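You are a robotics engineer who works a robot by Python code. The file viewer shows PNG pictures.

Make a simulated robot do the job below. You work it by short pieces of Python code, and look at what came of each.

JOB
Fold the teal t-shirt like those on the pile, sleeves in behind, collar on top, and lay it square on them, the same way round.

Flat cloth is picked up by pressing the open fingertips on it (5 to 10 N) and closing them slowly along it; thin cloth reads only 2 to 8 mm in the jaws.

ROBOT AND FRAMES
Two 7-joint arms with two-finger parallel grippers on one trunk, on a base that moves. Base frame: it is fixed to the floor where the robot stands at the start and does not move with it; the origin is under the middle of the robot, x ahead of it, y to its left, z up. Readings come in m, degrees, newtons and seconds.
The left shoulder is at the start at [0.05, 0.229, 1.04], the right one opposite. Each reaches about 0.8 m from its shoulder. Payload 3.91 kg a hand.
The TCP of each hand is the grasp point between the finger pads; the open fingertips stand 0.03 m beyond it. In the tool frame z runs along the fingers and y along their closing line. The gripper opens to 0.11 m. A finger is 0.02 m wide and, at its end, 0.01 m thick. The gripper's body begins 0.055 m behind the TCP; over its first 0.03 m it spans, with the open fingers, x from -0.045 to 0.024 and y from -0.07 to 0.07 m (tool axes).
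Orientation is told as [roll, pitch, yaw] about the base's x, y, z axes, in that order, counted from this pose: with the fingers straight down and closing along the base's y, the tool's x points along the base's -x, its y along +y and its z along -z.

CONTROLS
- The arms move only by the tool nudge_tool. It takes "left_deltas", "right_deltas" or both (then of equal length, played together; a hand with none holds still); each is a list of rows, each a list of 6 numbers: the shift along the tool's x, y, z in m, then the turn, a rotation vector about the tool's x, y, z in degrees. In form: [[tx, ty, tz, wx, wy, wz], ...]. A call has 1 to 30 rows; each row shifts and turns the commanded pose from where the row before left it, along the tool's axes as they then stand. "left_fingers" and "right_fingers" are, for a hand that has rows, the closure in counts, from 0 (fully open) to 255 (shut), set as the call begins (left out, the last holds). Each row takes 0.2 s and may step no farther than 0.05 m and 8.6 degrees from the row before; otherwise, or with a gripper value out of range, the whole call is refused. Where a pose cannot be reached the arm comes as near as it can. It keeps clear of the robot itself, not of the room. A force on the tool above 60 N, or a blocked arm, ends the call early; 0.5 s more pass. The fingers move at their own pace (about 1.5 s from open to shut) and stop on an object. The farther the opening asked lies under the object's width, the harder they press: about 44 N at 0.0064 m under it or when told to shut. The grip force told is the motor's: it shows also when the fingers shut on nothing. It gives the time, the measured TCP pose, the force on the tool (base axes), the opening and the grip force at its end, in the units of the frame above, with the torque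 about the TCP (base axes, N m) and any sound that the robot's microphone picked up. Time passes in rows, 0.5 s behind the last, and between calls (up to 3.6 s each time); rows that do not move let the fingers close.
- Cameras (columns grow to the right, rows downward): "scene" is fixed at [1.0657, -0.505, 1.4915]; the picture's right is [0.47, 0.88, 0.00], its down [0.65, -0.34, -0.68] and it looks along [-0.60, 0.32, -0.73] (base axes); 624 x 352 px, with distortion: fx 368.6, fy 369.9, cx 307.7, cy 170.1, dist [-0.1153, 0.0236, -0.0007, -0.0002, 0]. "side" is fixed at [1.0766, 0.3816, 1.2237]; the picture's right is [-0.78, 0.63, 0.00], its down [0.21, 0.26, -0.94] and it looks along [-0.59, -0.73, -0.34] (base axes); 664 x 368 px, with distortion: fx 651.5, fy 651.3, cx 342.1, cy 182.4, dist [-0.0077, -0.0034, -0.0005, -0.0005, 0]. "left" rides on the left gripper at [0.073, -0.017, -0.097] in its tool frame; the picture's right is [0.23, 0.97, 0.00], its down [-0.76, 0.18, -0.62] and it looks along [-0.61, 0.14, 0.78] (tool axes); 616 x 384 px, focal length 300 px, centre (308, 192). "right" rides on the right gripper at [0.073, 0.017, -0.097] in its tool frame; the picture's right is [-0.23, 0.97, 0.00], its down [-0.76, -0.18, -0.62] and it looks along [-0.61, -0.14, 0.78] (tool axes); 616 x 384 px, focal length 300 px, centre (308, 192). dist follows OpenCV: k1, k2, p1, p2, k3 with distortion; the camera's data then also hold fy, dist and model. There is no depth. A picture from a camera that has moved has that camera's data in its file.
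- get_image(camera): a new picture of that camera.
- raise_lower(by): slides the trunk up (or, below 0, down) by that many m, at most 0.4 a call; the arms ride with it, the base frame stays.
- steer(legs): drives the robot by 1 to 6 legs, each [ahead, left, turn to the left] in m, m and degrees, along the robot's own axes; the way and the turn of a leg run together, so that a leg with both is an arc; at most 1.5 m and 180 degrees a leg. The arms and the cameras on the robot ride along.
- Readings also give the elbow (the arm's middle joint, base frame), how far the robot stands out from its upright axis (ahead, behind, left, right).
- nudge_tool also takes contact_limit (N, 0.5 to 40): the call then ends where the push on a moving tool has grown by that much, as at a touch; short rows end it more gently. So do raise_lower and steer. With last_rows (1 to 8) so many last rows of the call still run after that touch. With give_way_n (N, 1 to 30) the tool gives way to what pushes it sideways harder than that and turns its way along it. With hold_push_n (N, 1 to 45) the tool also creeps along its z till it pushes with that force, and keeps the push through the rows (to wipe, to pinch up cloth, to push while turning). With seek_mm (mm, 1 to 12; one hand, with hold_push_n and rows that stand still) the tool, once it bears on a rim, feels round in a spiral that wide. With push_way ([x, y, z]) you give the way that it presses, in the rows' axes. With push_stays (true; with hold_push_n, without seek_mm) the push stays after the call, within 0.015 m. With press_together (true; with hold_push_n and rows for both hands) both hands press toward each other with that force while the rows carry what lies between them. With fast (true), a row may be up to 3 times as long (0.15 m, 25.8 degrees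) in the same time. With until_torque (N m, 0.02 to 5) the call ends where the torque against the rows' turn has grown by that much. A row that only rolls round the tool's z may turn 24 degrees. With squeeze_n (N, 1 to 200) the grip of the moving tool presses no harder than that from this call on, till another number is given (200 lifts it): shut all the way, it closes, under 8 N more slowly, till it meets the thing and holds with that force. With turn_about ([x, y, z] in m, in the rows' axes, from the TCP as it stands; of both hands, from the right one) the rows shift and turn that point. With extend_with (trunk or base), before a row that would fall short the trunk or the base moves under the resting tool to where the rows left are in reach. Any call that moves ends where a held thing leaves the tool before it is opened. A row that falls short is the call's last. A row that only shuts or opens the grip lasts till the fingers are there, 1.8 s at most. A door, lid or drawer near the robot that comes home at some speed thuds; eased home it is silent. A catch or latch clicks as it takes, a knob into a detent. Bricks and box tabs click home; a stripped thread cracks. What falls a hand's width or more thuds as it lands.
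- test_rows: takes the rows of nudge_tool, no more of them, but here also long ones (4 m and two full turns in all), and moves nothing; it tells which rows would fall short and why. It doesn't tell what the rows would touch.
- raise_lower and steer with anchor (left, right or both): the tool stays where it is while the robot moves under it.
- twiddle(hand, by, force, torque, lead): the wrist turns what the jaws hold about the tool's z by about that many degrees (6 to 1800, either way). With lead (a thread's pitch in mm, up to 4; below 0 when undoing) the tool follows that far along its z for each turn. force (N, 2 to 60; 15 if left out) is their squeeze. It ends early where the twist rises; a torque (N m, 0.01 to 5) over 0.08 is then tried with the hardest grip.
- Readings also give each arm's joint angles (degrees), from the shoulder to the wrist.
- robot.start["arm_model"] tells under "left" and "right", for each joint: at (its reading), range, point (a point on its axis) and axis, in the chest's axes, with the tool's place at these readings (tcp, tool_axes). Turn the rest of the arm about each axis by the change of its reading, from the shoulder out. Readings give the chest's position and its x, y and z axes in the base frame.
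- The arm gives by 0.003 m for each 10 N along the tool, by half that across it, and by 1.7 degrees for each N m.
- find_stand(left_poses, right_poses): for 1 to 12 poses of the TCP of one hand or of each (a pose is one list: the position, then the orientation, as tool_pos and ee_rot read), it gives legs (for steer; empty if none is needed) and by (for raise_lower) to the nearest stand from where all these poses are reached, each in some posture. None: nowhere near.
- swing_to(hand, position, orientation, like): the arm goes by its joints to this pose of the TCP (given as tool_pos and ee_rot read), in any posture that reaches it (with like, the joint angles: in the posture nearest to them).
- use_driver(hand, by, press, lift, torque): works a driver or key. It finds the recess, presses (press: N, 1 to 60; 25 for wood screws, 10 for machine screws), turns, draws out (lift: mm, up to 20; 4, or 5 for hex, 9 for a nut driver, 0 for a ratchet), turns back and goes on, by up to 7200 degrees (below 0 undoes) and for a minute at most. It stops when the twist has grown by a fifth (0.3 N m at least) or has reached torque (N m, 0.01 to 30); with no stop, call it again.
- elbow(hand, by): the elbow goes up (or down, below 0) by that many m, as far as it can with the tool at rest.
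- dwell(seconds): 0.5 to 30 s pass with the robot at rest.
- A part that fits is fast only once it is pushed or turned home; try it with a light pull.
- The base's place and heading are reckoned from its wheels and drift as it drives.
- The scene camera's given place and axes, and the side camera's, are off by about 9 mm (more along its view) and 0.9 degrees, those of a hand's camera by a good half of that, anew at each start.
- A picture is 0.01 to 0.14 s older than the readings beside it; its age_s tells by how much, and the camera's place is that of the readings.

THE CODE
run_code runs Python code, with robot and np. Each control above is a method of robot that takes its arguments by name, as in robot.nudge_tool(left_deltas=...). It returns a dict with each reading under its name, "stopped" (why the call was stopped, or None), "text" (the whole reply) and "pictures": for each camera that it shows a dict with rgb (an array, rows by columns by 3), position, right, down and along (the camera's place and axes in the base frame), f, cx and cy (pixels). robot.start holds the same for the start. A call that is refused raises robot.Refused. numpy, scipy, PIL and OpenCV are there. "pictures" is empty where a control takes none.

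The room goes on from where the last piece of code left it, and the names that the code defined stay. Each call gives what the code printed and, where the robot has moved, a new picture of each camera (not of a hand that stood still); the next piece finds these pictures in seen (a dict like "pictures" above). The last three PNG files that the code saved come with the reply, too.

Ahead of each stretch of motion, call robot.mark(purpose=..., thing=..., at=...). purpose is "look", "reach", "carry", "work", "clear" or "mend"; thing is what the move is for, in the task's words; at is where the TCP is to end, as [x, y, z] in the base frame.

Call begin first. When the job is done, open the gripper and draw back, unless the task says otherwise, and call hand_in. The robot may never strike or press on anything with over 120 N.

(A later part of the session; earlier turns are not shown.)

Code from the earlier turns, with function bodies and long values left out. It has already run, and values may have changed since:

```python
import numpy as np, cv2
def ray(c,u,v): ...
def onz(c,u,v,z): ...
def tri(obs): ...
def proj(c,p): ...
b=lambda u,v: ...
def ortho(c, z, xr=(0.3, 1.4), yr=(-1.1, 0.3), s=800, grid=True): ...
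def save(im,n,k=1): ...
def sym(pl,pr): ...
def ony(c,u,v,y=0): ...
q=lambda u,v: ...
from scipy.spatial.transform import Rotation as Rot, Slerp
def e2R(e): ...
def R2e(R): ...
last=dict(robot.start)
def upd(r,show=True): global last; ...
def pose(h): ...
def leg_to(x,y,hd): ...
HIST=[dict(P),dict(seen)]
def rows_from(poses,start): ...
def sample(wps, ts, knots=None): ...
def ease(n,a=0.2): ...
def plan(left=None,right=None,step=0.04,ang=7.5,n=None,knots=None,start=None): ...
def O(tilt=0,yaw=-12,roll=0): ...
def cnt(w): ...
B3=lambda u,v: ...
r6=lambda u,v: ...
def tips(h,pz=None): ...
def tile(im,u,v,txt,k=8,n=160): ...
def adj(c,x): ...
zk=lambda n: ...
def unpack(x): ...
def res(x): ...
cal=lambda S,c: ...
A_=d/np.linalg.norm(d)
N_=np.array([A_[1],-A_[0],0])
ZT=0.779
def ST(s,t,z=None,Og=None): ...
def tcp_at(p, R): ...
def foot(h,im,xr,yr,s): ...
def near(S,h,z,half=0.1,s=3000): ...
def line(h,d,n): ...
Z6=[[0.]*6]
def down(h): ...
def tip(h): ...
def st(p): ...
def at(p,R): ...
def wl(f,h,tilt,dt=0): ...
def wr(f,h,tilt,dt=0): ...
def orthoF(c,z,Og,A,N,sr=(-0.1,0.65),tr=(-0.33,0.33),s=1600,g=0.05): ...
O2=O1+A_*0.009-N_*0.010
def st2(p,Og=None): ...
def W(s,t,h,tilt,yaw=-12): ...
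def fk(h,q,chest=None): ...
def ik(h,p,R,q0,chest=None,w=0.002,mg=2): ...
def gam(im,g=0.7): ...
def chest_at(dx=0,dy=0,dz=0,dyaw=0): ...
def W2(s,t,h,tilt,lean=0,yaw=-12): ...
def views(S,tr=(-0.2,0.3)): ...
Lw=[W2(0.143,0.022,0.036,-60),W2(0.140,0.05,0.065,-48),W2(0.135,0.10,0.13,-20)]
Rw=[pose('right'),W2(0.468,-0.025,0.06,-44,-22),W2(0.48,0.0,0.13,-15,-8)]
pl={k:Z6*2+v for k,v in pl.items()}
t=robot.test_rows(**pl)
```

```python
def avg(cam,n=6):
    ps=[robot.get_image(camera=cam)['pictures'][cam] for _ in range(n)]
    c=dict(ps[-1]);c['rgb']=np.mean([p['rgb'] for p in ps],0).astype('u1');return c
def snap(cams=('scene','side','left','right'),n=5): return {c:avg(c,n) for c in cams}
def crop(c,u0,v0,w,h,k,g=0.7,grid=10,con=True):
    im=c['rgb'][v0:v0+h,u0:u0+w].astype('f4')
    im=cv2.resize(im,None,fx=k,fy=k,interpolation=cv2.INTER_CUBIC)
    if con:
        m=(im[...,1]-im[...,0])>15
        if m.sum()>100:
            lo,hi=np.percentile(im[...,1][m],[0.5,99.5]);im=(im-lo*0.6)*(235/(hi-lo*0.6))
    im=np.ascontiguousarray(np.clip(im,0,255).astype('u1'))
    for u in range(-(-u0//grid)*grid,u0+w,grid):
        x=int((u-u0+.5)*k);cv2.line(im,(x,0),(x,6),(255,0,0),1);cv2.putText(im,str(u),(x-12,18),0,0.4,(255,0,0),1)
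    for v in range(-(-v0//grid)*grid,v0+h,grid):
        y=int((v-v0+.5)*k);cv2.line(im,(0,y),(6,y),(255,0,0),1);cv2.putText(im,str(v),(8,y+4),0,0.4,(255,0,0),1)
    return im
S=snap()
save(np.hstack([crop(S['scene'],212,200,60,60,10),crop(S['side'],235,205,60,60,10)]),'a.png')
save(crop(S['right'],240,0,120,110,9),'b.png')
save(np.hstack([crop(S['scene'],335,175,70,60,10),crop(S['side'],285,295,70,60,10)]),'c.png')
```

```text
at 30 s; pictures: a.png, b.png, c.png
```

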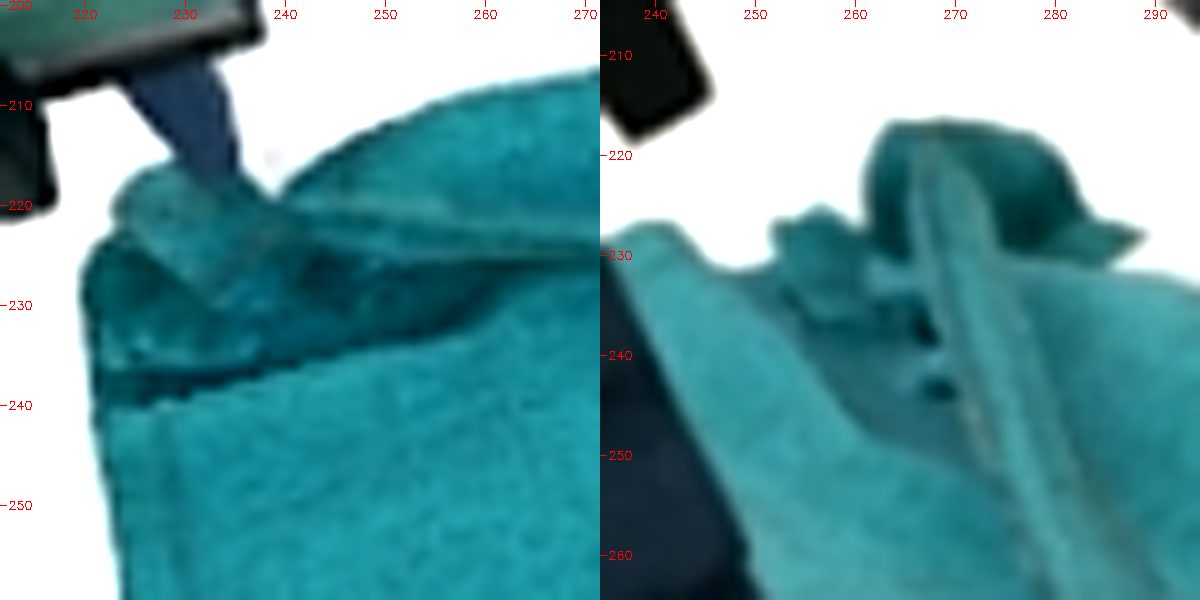

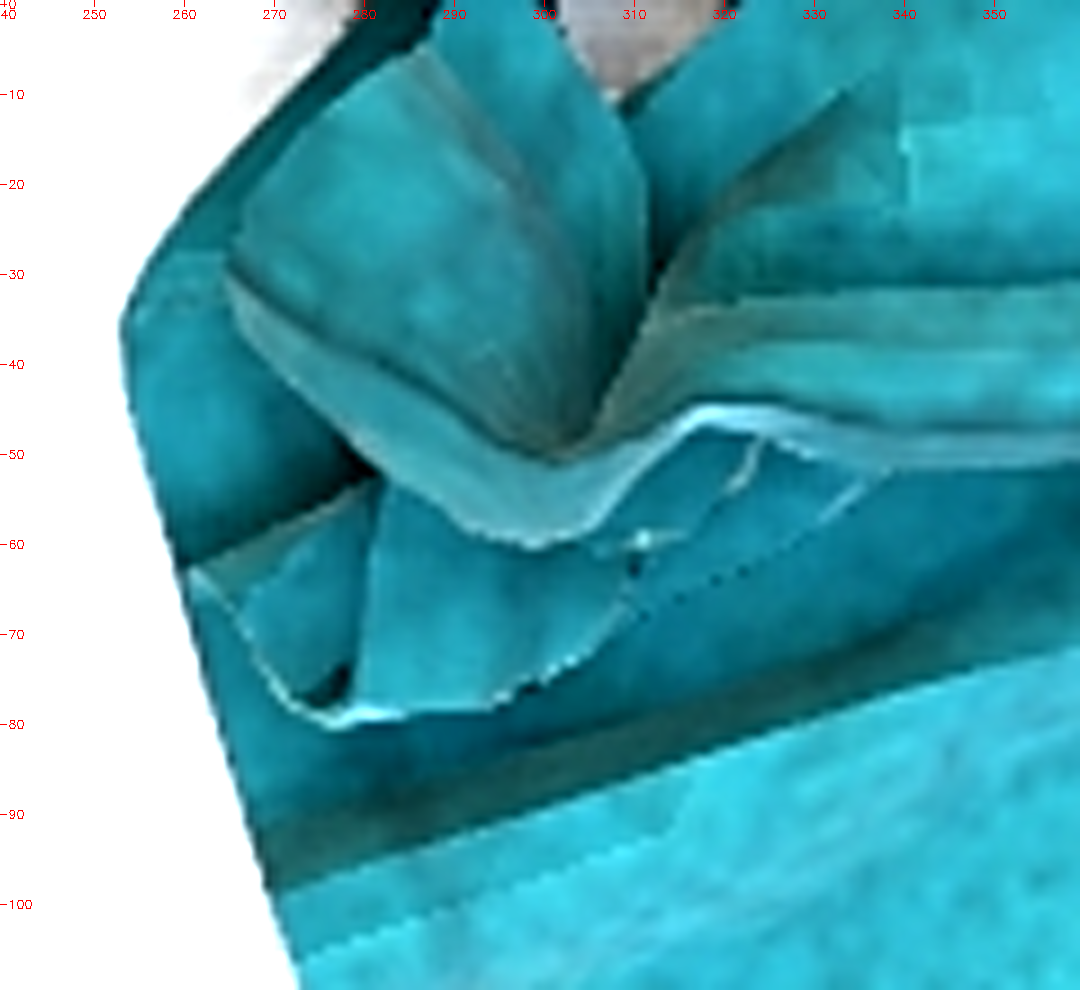

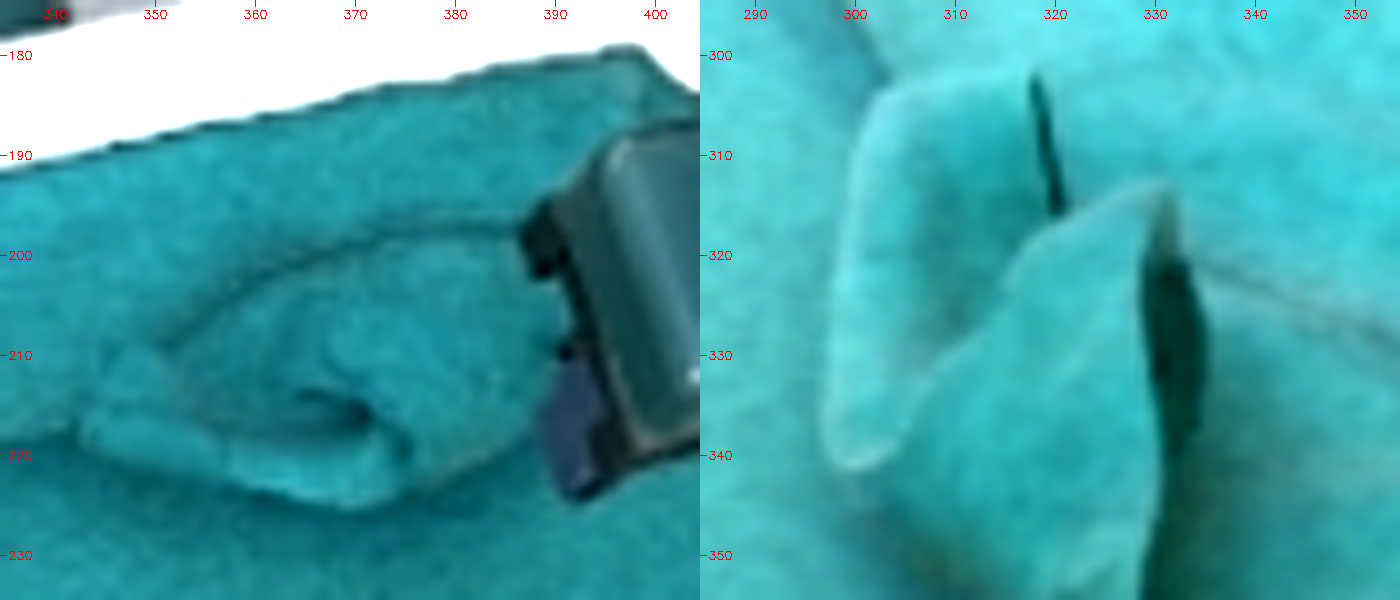

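```python
sc,sd,rt,lf=[cal(S,c) for c in('scene','side','right','left')]
def T(*o):
    p,e=tri(o);return np.round(st2(p),4),np.round(e,4)
print('corner',T((rt,265,29),(sc,223,220)))
for n,uv in dict(corner=(265,29),c2=(286,4),kink=(299,59),k2=(318,45),edge=(350,49),low=(275,79),hemfold=(253,35),ridge=(271,102)).items():
    print(n)
    for h in (0.01,0.02,0.03,0.04):
        p=onz(rt,*uv,ZT+h);print('   ',np.round(st2(p),3),proj(sd,p)[0].round(1),proj(sc,p)[0].round(1))
print('sleeve tip',T((sd,331,313),(sc,367.5,208)))
print('S1',T((sd,318,302),(sc,346,209)))
print('cuffkink',T((sd,299,340),(sc,371,224)))
```

```text
corner (array([ 0.4868, -0.0688,  0.0284]), array([0.0001, 0.0001]))
corner
    [ 0.487 -0.071  0.01 ] [[274.5 227.6]] [[224.1 223.9]]
    [ 0.487 -0.07   0.02 ] [[273.6 222.3]] [[223.5 221.8]]
    [ 0.487 -0.069  0.03 ] [[272.7 216.9]] [[222.8 219.7]]
    [ 0.487 -0.067  0.04 ] [[271.8 211.4]] [[222.2 217.5]]
c2
    [ 0.466 -0.083  0.01 ] [[285.9 230.7]] [[232.1 217.9]]
    [ 0.467 -0.081  0.02 ] [[284.6 225.2]] [[231.3 216. ]]
    [ 0.468 -0.08   0.03 ] [[283.3 219.6]] [[230.4 214.1]]
    [ 0.468 -0.078  0.04 ] [[282. 214.]] [[229.5 212.1]]
kink
    [ 0.467 -0.043  0.01 ] [[263.1 235.2]] [[234.1 231.6]]
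    [ 0.468 -0.043  0.02 ] [[262.6 229.4]] [[233.2 229.2]]
    [ 0.469 -0.043  0.03 ] [[262.1 223.6]] [[232.2 226.8]]
    [ 0.469 -0.043  0.04 ] [[261.6 217.8]] [[231.3 224.4]]
k2
    [ 0.45  -0.049  0.01 ] [[270.5 238.5]] [[241.3 227.8]]
    [ 0.451 -0.049  0.02 ] [[269.7 232.5]] [[240.2 225.6]]
    [ 0.452 -0.048  0.03 ] [[268.9 226.6]] [[239.  223.3]]
    [ 0.454 -0.048  0.04 ] [[268.1 220.6]] [[237.8 221. ]]
edge
    [ 0.425 -0.04   0.01 ] [[270.5 245.5]] [[252.5 228.7]]
    [ 0.427 -0.04   0.02 ] [[269.7 239.2]] [[251.  226.5]]
    [ 0.429 -0.04   0.03 ] [[268.9 232.8]] [[249.5 224.2]]
    [ 0.432 -0.04   0.04 ] [[268.1 226.4]] [[248.  221.8]]
low
    [ 0.491 -0.034  0.01 ] [[252.7 231.2]] [[224.6 237.2]]
    [ 0.491 -0.034  0.02 ] [[252.5 225.6]] [[223.9 234.7]]
    [ 0.49  -0.034  0.03 ] [[252.4 220. ]] [[223.2 232.1]]
    [ 0.49  -0.035  0.04 ] [[252.2 214.4]] [[222.5 229.4]]
hemfold
    [ 0.497 -0.069  0.01 ] [[271.3 225.6]] [[219.8 225.4]]
    [ 0.497 -0.068  0.02 ] [[270.5 220.4]] [[219.3 223.3]]
    [ 0.496 -0.067  0.03 ] [[269.7 215.1]] [[218.8 221.1]]
    [ 0.496 -0.066  0.04 ] [[268.9 209.7]] [[218.2 218.9]]
ridge
    [ 0.5   -0.017  0.01 ] [[241.3 231.2]] [[221.6 244.1]]
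    [ 0.499 -0.018  0.02 ] [[241.5 225.6]] [[221.  241.4]]
    [ 0.498 -0.019  0.03 ] [[241.8 220.1]] [[220.4 238.5]]
    [ 0.498 -0.02   0.04 ] [[242.  214.4]] [[219.8 235.6]]
sleeve tip (array([ 0.1571, -0.0085,  0.0363]), array([0.0044, 0.0044]))
S1 (array([ 0.2049, -0.0186,  0.0285]), array([0.0013, 0.0013]))
cuffkink (array([0.1591, 0.0283, 0.0137]), array([0.0012, 0.0012]))
at 30 s; pictures: none, as the robot has not moved
```

```python
Lw=[W2(0.146,-0.005,0.07,0,0,78)]
Rw=[W2(0.483,-0.067,0.06,0,0,-20)]
pl=plan(left=Lw,right=Rw,step=0.035,ang=8.3)
t=robot.test_rows(**pl);print(len(pl['left_deltas']),t['text'])
if 'every row' in t['text']:
    robot.mark(purpose='mend',thing='teal t-shirt',at=list(map(float,Rw[-1][0])))
    r=upd(robot.nudge_tool(**pl,left_fingers=cnt(0.045),right_fingers=cnt(0.027)))
    S=snap();HIST.append(S)
    save(crop(S['right'],220,50,180,150,6,grid=20),'b.png');save(crop(S['left'],190,40,240,170,5,grid=20),'c.png')
```

```text
13 every row is in reach
t 33.0 stopped None
left [ 0.6734 -0.1351  0.8792] [-0.1, 0.0, 78.2] F [0.0, -0.2, -0.1] w 0.0452 0.1 q [124.7, 37.8, -121.4, 126.9, -72.4, 68.0, -11.7]
right [ 0.5416 -0.4514  0.8688] [-0.2, 0.2, -19.8] F [0.4, 0.0, 0.0] w 0.0278 0.2 q [-34.7, 134.3, 35.0, 142.9, -73.1, 57.8, -97.9]
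at 33 s; pictures: scene, right, left, side, b.png, c.png
```

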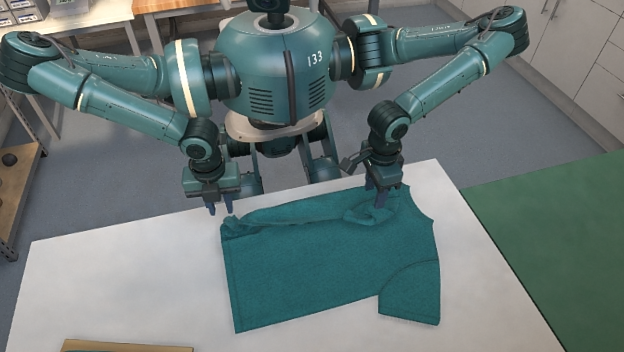

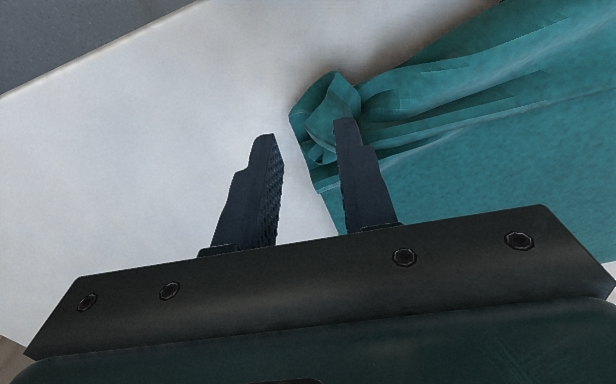

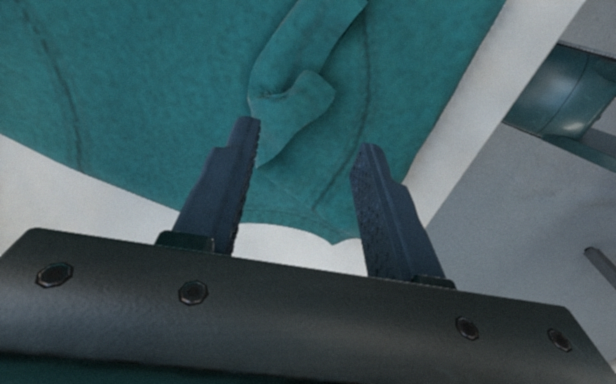

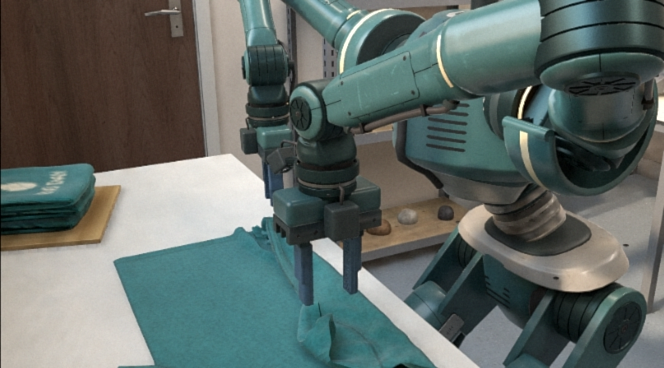

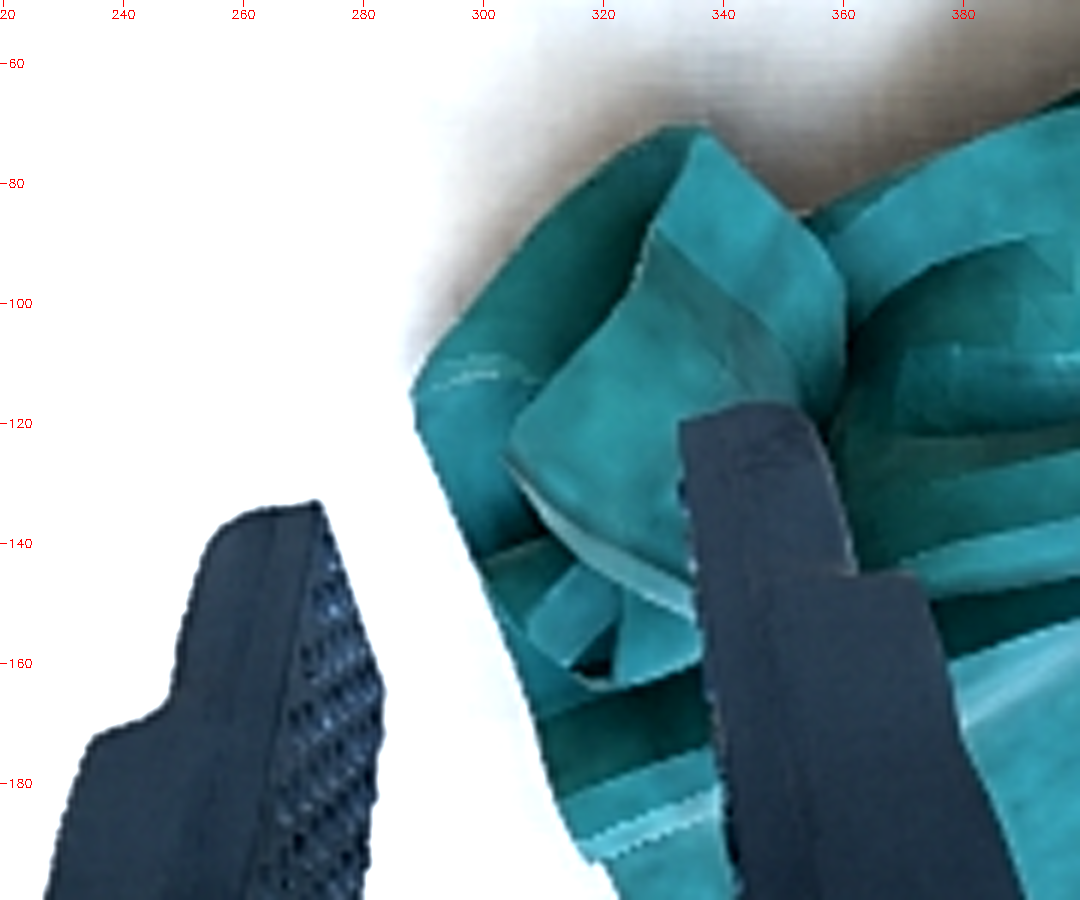

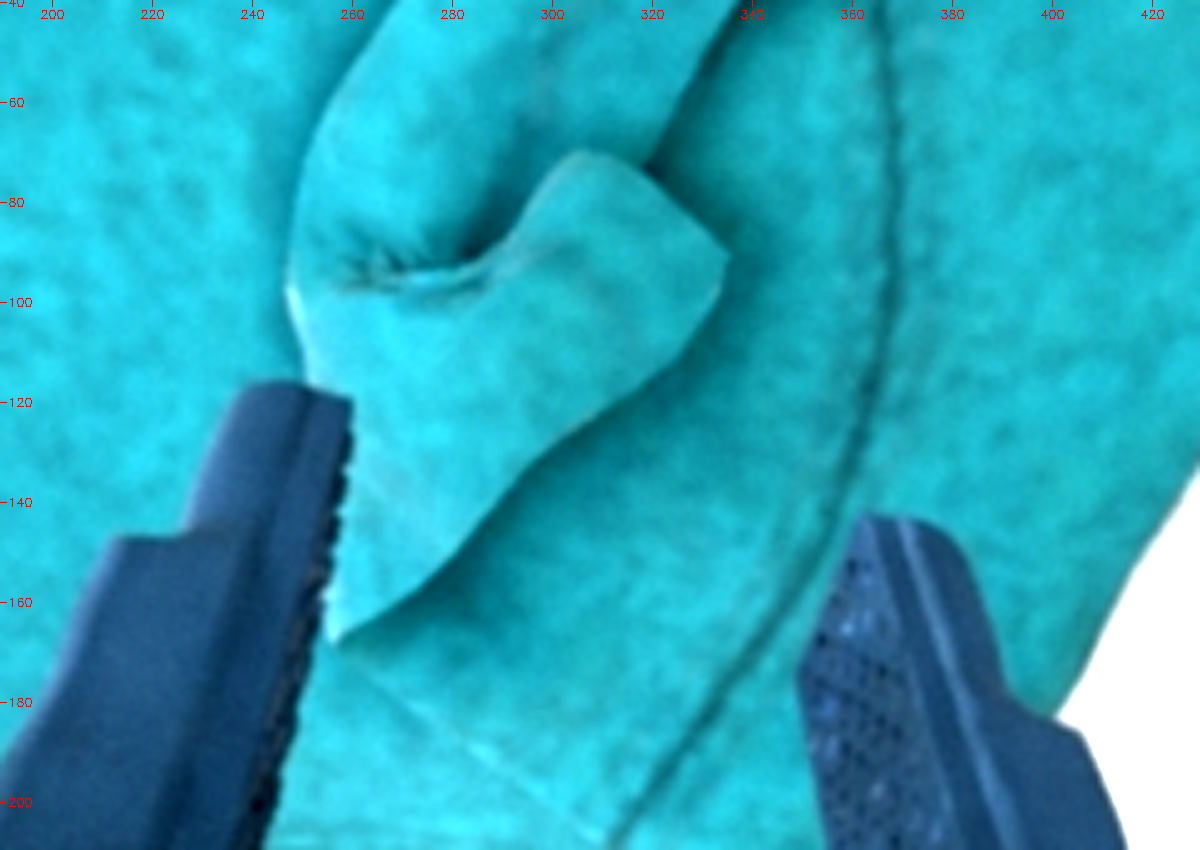

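```python
rt2,lf2=cal(S,'right'),cal(S,'left')
print('corner',T((rt,265,29),(rt2,304,126),(sc,223,220)),T((rt,265,29),(rt2,304,126)))
print('c2',T((rt,286,4),(rt2,328,89)))
print('hemfold',T((rt,253,35),(rt2,288,116)))
for n,uv in dict(a=(335,91),b=(305,70),topfold=(256,168),kink=(248,97),mid=(296,133)).items():
    print(n)
    for h in (0.01,0.02,0.03,0.04):
        p=onz(lf2,*uv,ZT+h);print('   ',np.round(st2(p),3),proj(sd,p)[0].round(1),proj(sc,p)[0].round(1))
print(st2(tip('left')),st2(tip('right')))
save(np.hstack([crop(S['scene'],335,175,70,60,10),crop(S['side'],285,305,70,60,10)]),'c.png')
```

```text
corner (array([ 0.4867, -0.0679,  0.0303]), array([0.0007, 0.0004, 0.0004])) (array([ 0.4866, -0.0683,  0.0321]), array([0.0002, 0.0002]))
c2 (array([ 0.4672, -0.0806,  0.024 ]), array([0., 0.]))
hemfold (array([ 0.4973, -0.0692,  0.0118]), array([0.0001, 0.0001]))
a
    [ 0.152 -0.022  0.01 ] [[340.5 333.6]] [[365.6 208.1]]
    [ 0.156 -0.02   0.02 ] [[337.8 325.5]] [[365.  206.4]]
    [ 0.159 -0.019  0.03 ] [[335.1 317.2]] [[364.3 204.7]]
    [ 0.163 -0.017  0.04 ] [[332.4 309. ]] [[363.7 203. ]]
b
    [ 0.16  -0.001  0.01 ] [[321.9 335. ]] [[365.8 215.7]]
    [ 0.163 -0.001  0.02 ] [[320.2 326.7]] [[365.2 213.6]]
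    [0.166 0.    0.03 ] [[318.6 318.4]] [[364.5 211.5]]
    [0.169 0.001 0.04 ] [[316.9 310.1]] [[363.9 209.4]]
topfold
    [0.083 0.018 0.01 ] [[336.9 374.5]] [[398.8 214.4]]
    [0.09  0.018 0.02 ] [[334.2 363.1]] [[396.7 212.4]]
    [0.097 0.017 0.03 ] [[331.5 351.8]] [[394.6 210.4]]
    [0.105 0.017 0.04 ] [[328.8 340.6]] [[392.4 208.3]]
kink
    [0.136 0.03  0.01 ] [[306.8 352.6]] [[380.5 223.6]]
    [0.14  0.029 0.02 ] [[305.9 343. ]] [[379.2 221.2]]
    [0.144 0.028 0.03 ] [[305.  333.4]] [[377.9 218.7]]
    [0.149 0.027 0.04 ] [[304.1 323.8]] [[376.5 216.1]]
mid
    [ 0.118 -0.005  0.01 ] [[340.6 352.1]] [[381.4 210.4]]
    [ 0.124 -0.004  0.02 ] [[337.8 342.5]] [[380.1 208.7]]
    [ 0.129 -0.003  0.03 ] [[335. 333.]] [[378.8 206.8]]
    [ 0.134 -0.002  0.04 ] [[332.2 323.4]] [[377.4 205. ]]
[ 0.1461 -0.0047  0.0702] [ 0.483  -0.0676  0.0598]
at 33 s; pictures: c.png
```

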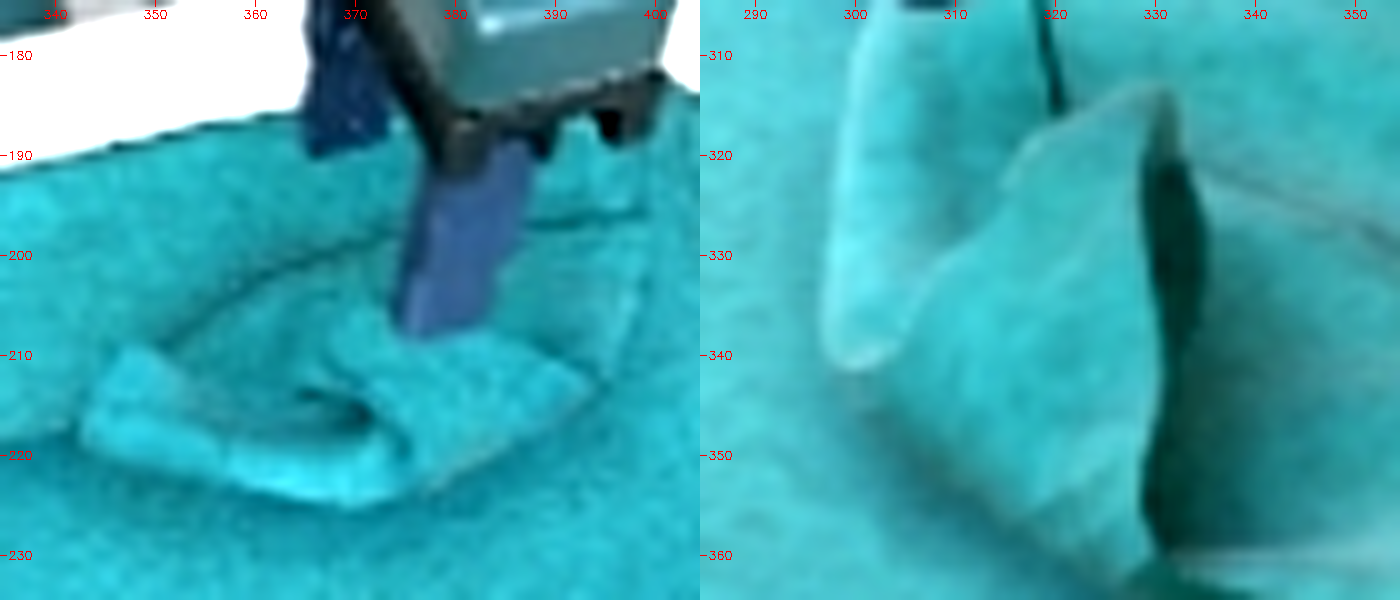

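```python
Lw=[W2(0.152,-0.012,0.018,0,0,78)]
Rw=[W2(0.4855,-0.067,0.020,0,0,-20)]
pl=plan(left=Lw,right=Rw,n=4)
t=robot.test_rows(**pl);print(t['text'])
robot.mark(purpose='mend',thing='teal t-shirt',at=list(map(float,Rw[-1][0])))
r=upd(robot.nudge_tool(**pl))
S=snap(n=3)
save(np.hstack([crop(S['right'],220,50,180,150,4,grid=20),crop(S['left'],220,50,180,150,4,grid=20)]),'b.png')
```

```text
every row is in reach
t 34.2 stopped None
left [ 0.6648 -0.1393  0.8263] [-0.1, 0.0, 78.1] F [-0.1, 0.0, 0.1] w 0.0452 0.2 q [118.1, 34.7, -125.5, 128.1, -82.0, 61.9, -5.8]
right [ 0.5424 -0.4539  0.8291] [0.2, 0.1, -19.8] F [-0.1, 0.0, 0.2] w 0.0278 0.0 q [-44.4, 133.8, 34.2, 142.7, -85.1, 55.1, -92.2]
at 34 s; pictures: scene, right, left, side, b.png
```

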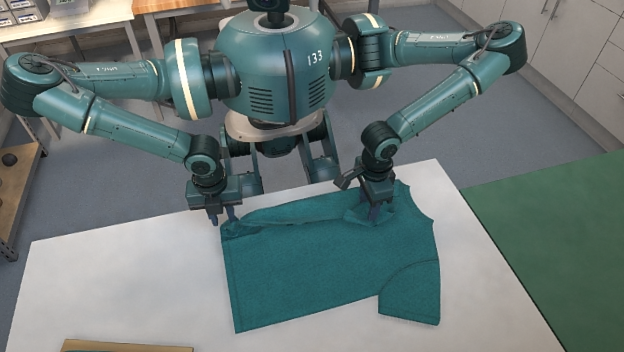

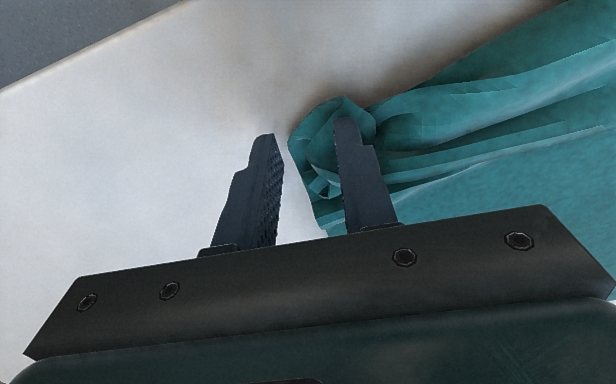

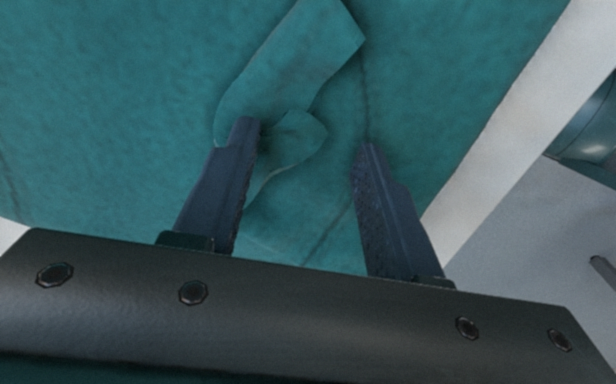

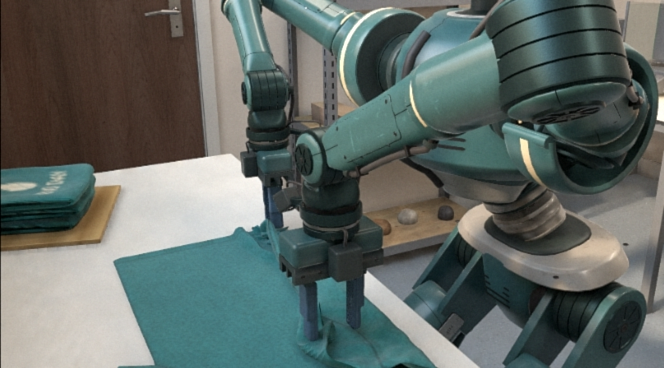

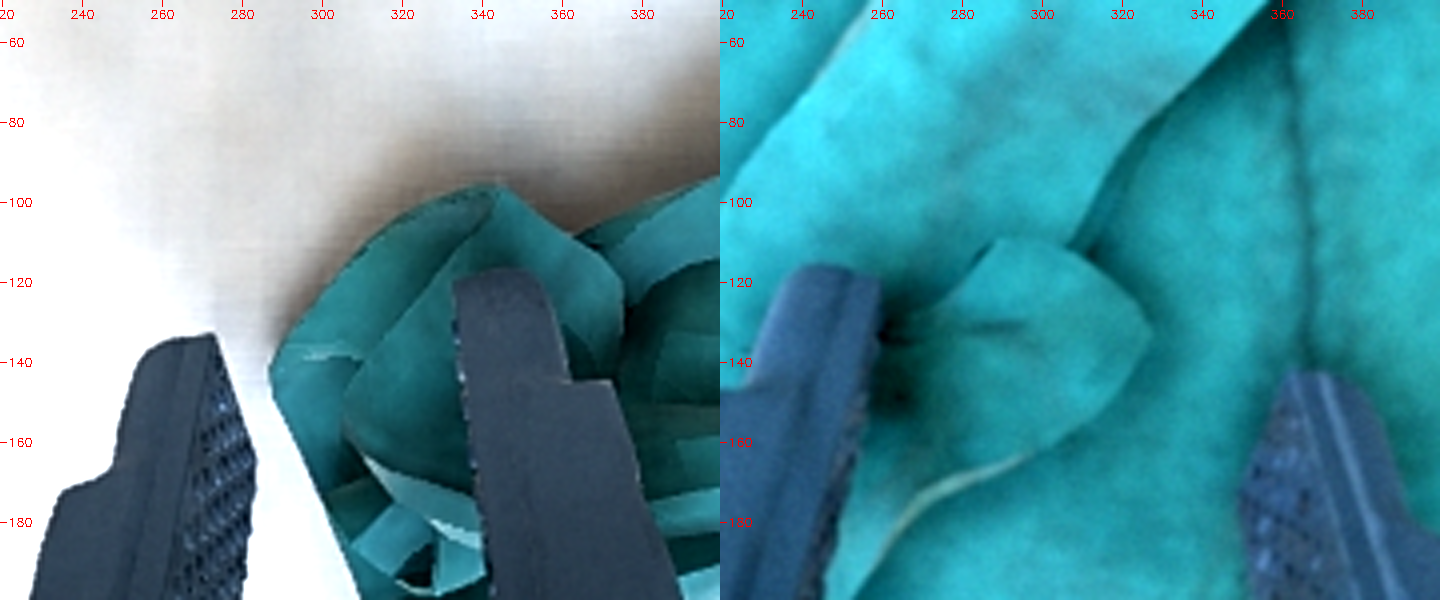

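```python
rt3,lf3=cal(S,'right'),cal(S,'left')
for c,uv in((rt3,(305,150)),(lf3,(327,133))):
    for h in (0.012,0.016,0.02,0.024,0.028,0.032): print(uv,np.round(st2(onz(c,*uv,ZT+h)),4))
for h,c,uvs in(('right',rt3,[(333,119),(273,133),(283,166)]),('left',lf3,[(260,119),(361,143),(350,173)])):
    p,R=pose(h);w=last[h+'_gripper_width']/2
    print(h,[proj(c,p+R@np.array([x,y*w,0.03]))[0][0].round(1) for y in(1,-1) for x in(.01,-.01)],uvs)
save(np.hstack([crop(S['side'],235,205,60,60,10),crop(S['side'],285,305,70,60,10)]),'c.png')
```

```text
(305, 150) [ 0.4895 -0.0625  0.012 ]
(305, 150) [ 0.4886 -0.0647  0.016 ]
(305, 150) [ 0.4878 -0.0669  0.02  ]
(305, 150) [ 0.4869 -0.0691  0.024 ]
(305, 150) [ 0.4861 -0.0713  0.028 ]
(305, 150) [ 0.4852 -0.0735  0.032 ]
(327, 133) [ 0.1564 -0.0221  0.012 ]
(327, 133) [ 0.1584 -0.0214  0.016 ]
(327, 133) [ 0.1604 -0.0206  0.02  ]
(327, 133) [ 0.1624 -0.0199  0.024 ]
(327, 133) [ 0.1644 -0.0191  0.028 ]
(327, 133) [ 0.1665 -0.0184  0.032 ]
right [array([334.1, 125.8]), array([341. , 160.4]), array([278. , 138.1]), array([289.1, 170.9])] [(333, 119), (273, 133), (283, 166)]
left [array([357.5, 133.6]), array([344.2, 168.5]), array([259.5, 112.1]), array([254. , 150.4])] [(260, 119), (361, 143), (350, 173)]
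at 34 s; pictures: c.png
```

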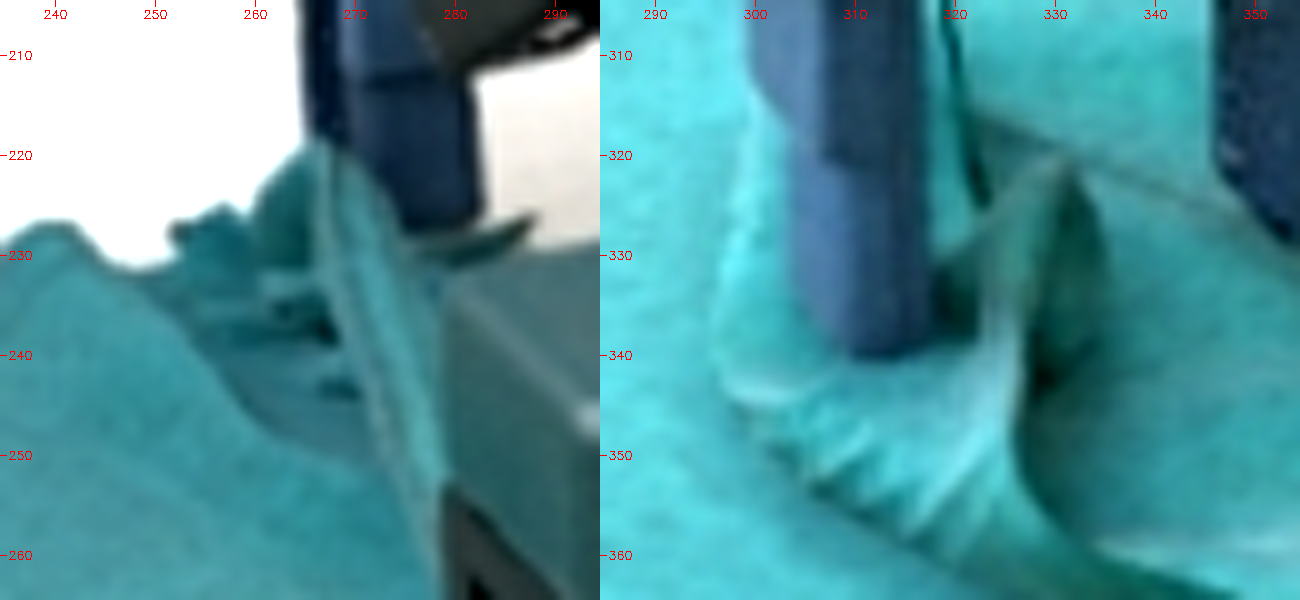

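```python
robot.mark(purpose='mend',thing='teal t-shirt',at=[0.544,-0.444,0.826])
r=upd(robot.nudge_tool(right_deltas=line('right',[0,0,-0.003],1)),False)
yR=pose('right')[1][:,1]
r=upd(robot.nudge_tool(left_deltas=line('left',N_*0.015,2)+Z6*2,right_deltas=line('right',yR*0.010,1)+Z6*3,left_fingers=255,right_fingers=255))
S=snap(n=3)
save(np.hstack([crop(S['right'],220,50,180,150,4,grid=20),crop(S['left'],220,50,180,150,4,grid=20)]),'b.png')
```

```text
t 35.5 stopped None
left [ 0.68   -0.1426  0.827 ] [0.0, 0.0, 77.8] F [0.3, -0.3, 0.2] w 0.0027 43.9 q [117.4, 34.5, -125.1, 124.9, -80.9, 62.5, -9.0]
right [ 0.5453 -0.4447  0.8262] [0.2, -0.4, -19.8] F [0.3, 0.0, 0.0] w 0.0015 44.2 q [-45.9, 136.5, 35.6, 142.6, -86.0, 53.9, -89.2]
at 36 s; pictures: scene, right, left, side, b.png
```

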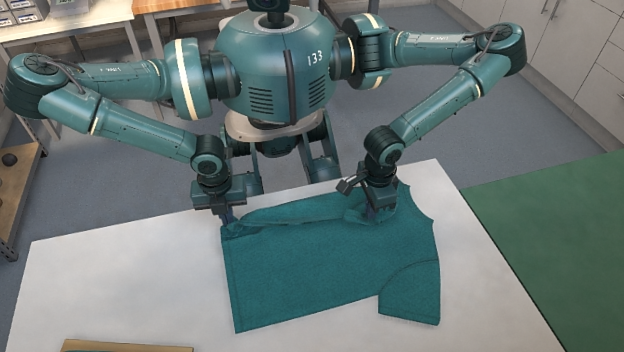

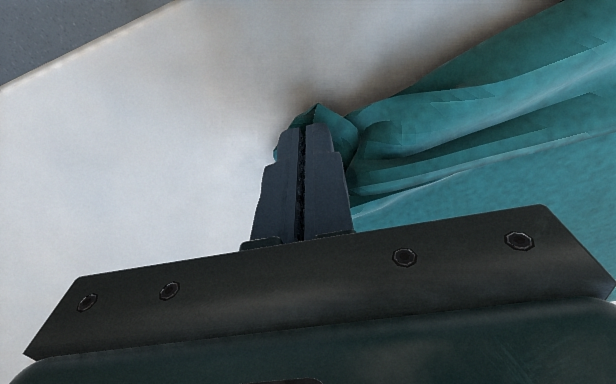

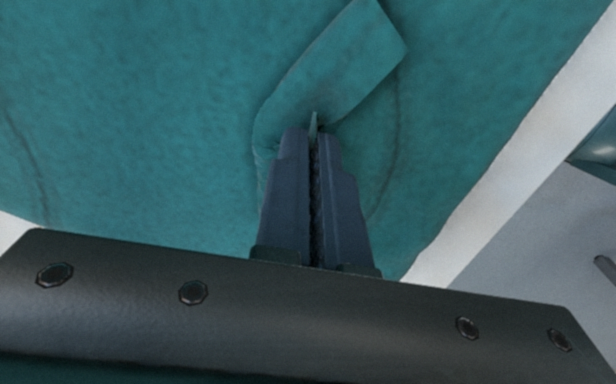

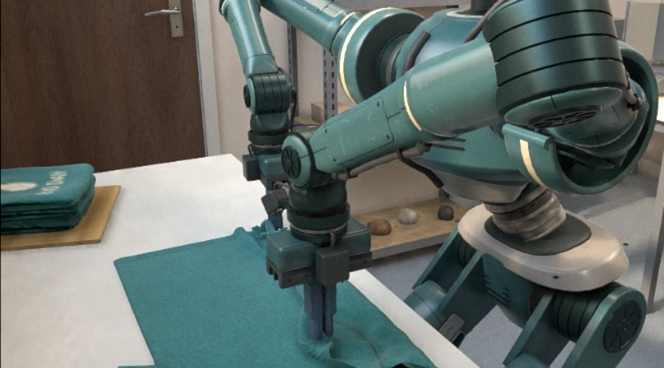

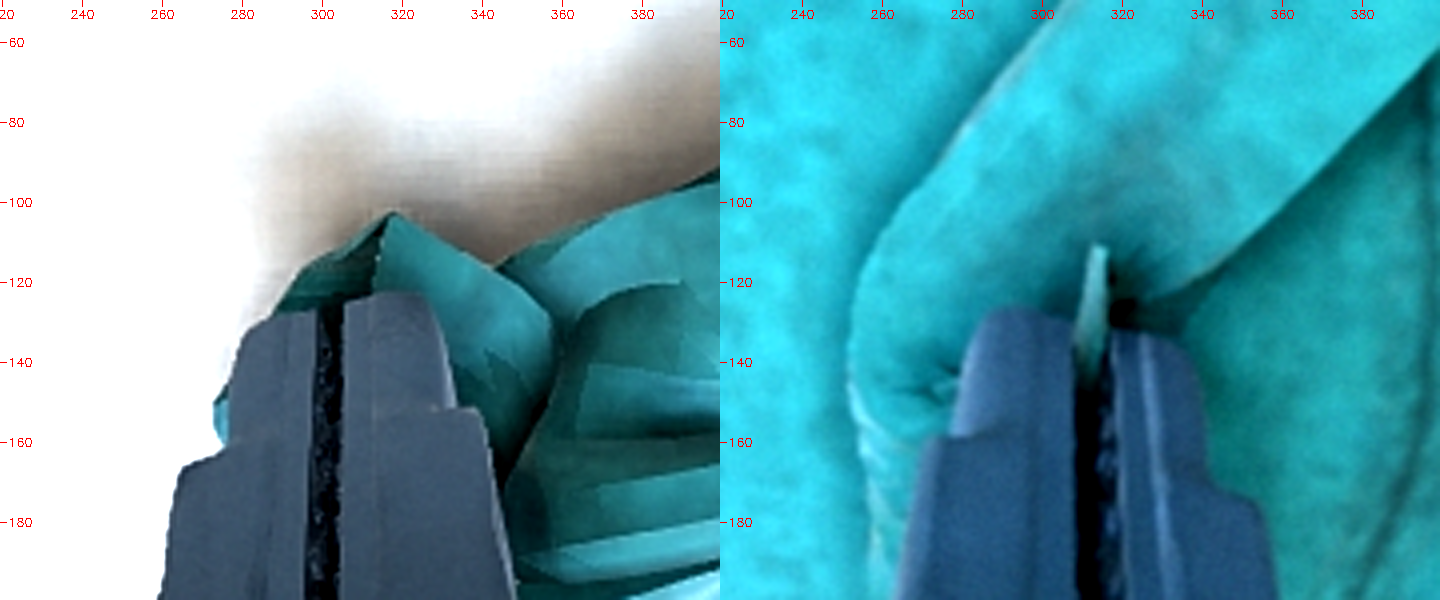

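```python
def G(yaw,fwd=0,left=0):
    # fingers lean toward +N by fwd, toward +A by left
    return Rot.from_rotvec(N_*np.radians(left)).as_matrix()@Rot.from_rotvec(-A_*np.radians(fwd)).as_matrix()@O(0,yaw)
def V(s,t,h,yaw,fwd=0,left=0): return at(ST(s,t,ZT+h,O2),G(yaw,fwd,left))
print(G(0,20,0)[:,2]@N_,G(0,0,20)[:,2]@A_)
Lw=[V(0.143,0.022,0.040,78,-12),V(0.130,0.045,0.038,78,-25)]
Rw=[V(0.484,-0.075,0.05,-8,-4,8),V(0.489,-0.088,0.078,2,-6,15)]
pl=plan(left=Lw,right=Rw,step=0.016,knots=[0,.5,1])
t=robot.test_rows(**pl);print(len(pl['left_deltas']),t['text'])
if 'every row' in t['text']:
    robot.mark(purpose='mend',thing='teal t-shirt',at=list(map(float,Rw[-1][0])))
    r=upd(robot.nudge_tool(**pl))
    S=snap(n=3)
    save(np.hstack([crop(S['right'],200,0,300,240,2.5,grid=20),crop(S['left'],150,0,300,240,2.5,grid=20)]),'b.png')
    save(orthoF(cal(S,'scene'),ZT+0.007,O2,A_,N_,tr=(-0.2,0.3)),'o.png')
```

```text
0.34202014332566877 0.34202014332566877
6 every row is in reach
t 37.1 stopped None
left [ 0.7367 -0.1324  0.8437] [24.9, 0.1, 77.9] F [-0.7, -0.9, -0.4] w 0.0027 44.2 q [109.1, 31.1, -121.0, 95.1, -53.8, 83.5, -38.8]
right [ 0.5225 -0.4607  0.8858] [16.2, 2.2, 2.7] F [0.2, 0.9, -0.2] w 0.0015 44.3 q [-33.4, 110.5, 35.9, 142.0, -65.3, 67.0, -136.0]
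at 37 s; pictures: scene, right, left, side, b.png, o.png
```

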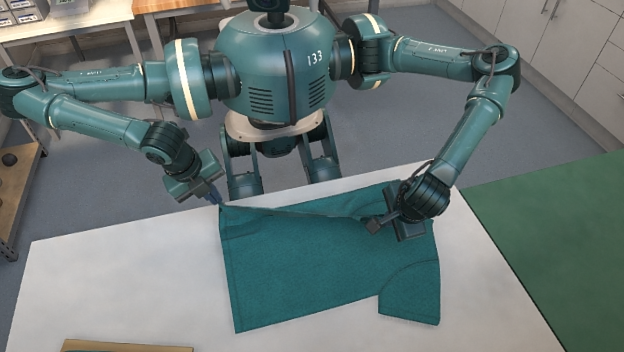

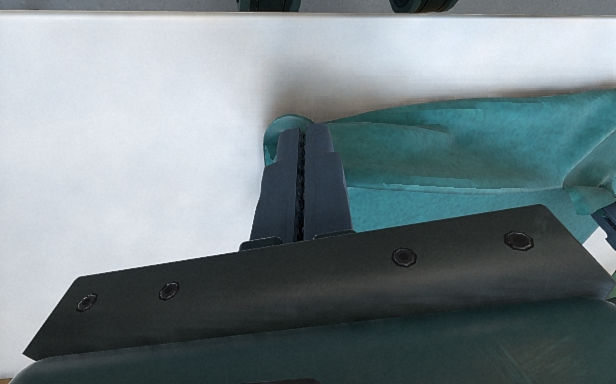

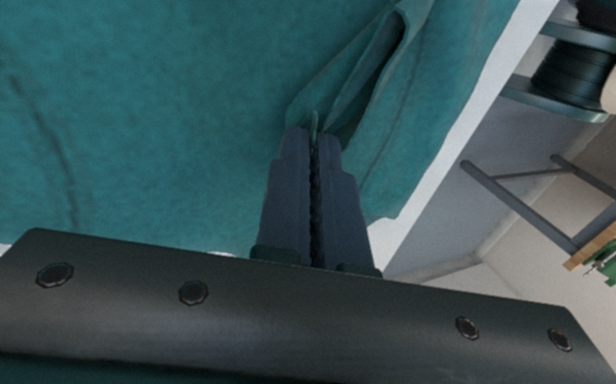

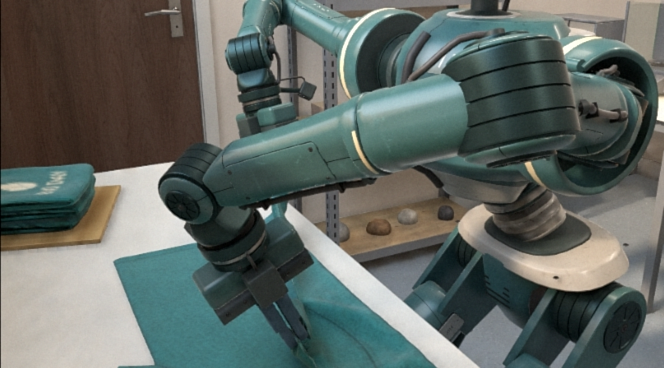

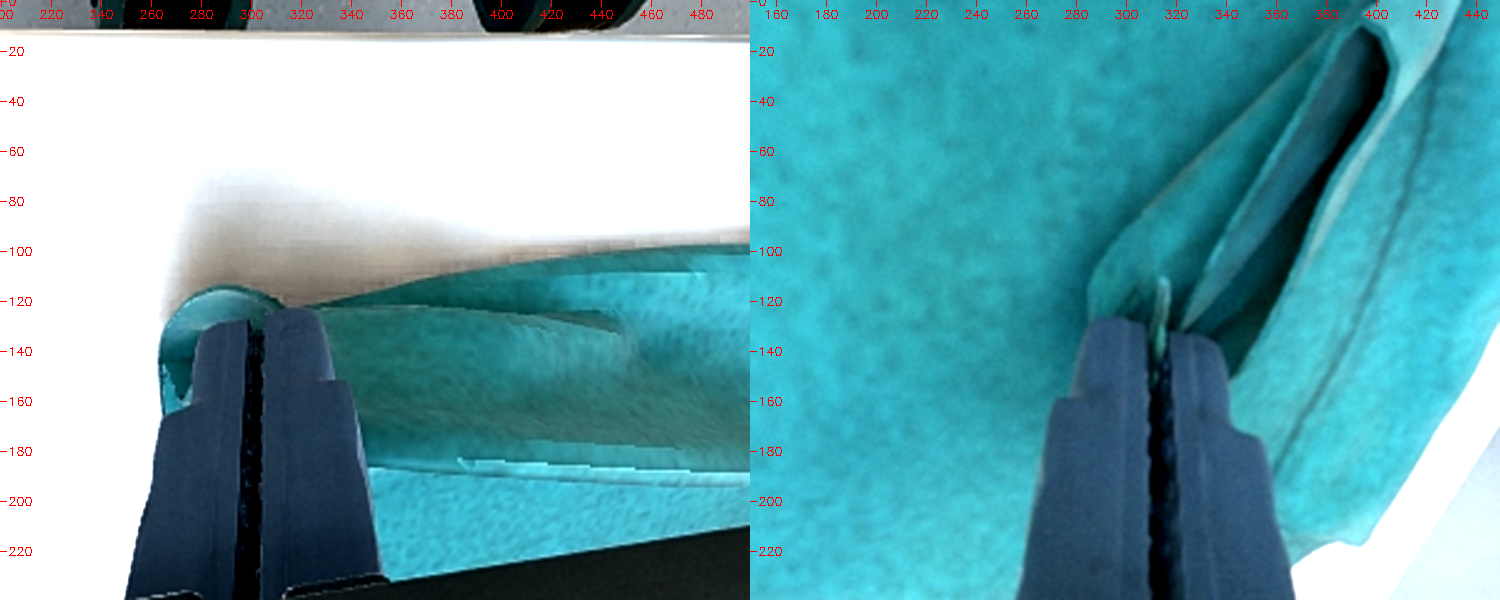

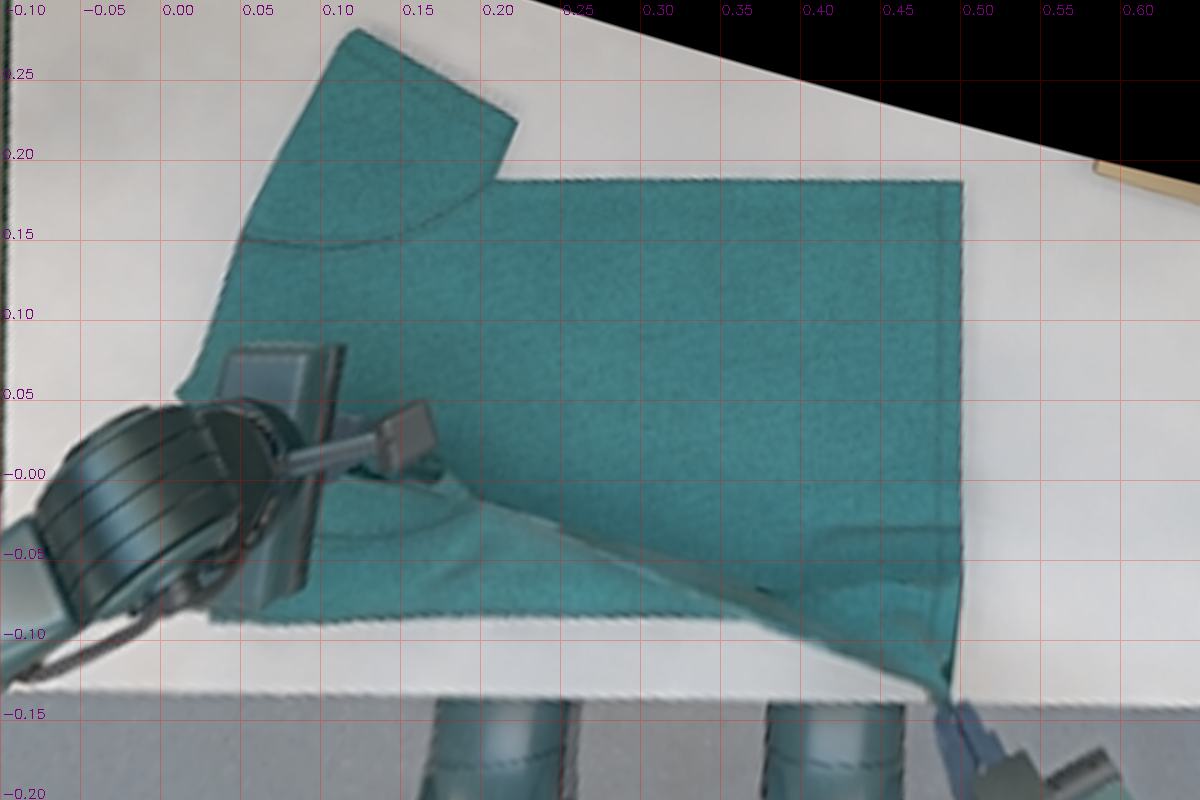

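```python
HIST.append(S)
Lw=[V(0.132,0.005,0.075,78,-25)]
Rw=[V(0.488,-0.122,0.072,-12,-12,18),V(0.487,-0.152,0.052,-25,-16,20)]
pl=plan(left=[V(0.131,0.025,0.058,78,-25)]+Lw,right=Rw,step=0.016,knots=[0,.5,1])
t=robot.test_rows(**pl);print(len(pl['left_deltas']),t['text'])
if 'every row' in t['text']:
    robot.mark(purpose='mend',thing='teal t-shirt',at=list(map(float,Rw[-1][0])))
    r=upd(robot.nudge_tool(**pl))
    S=snap(n=3)
    save(np.hstack([crop(S['right'],200,0,300,240,2.5,grid=20),crop(S['left'],150,0,300,240,2.5,grid=20)]),'b.png')
    save(orthoF(cal(S,'scene'),ZT+0.007,O2,A_,N_,tr=(-0.22,0.3)),'o.png')
```

```text
6 right hand would fall short: row 4, 5 (row 4: joint 4 at its end (1 is at the shoulder); short by 0.015 m and 5.0 degrees; the last pose is in reach with the trunk moved by -0.1 m; with extend_with the robot looks for a place from which the rows are in reach)
at 37 s; pictures: scene, side
```

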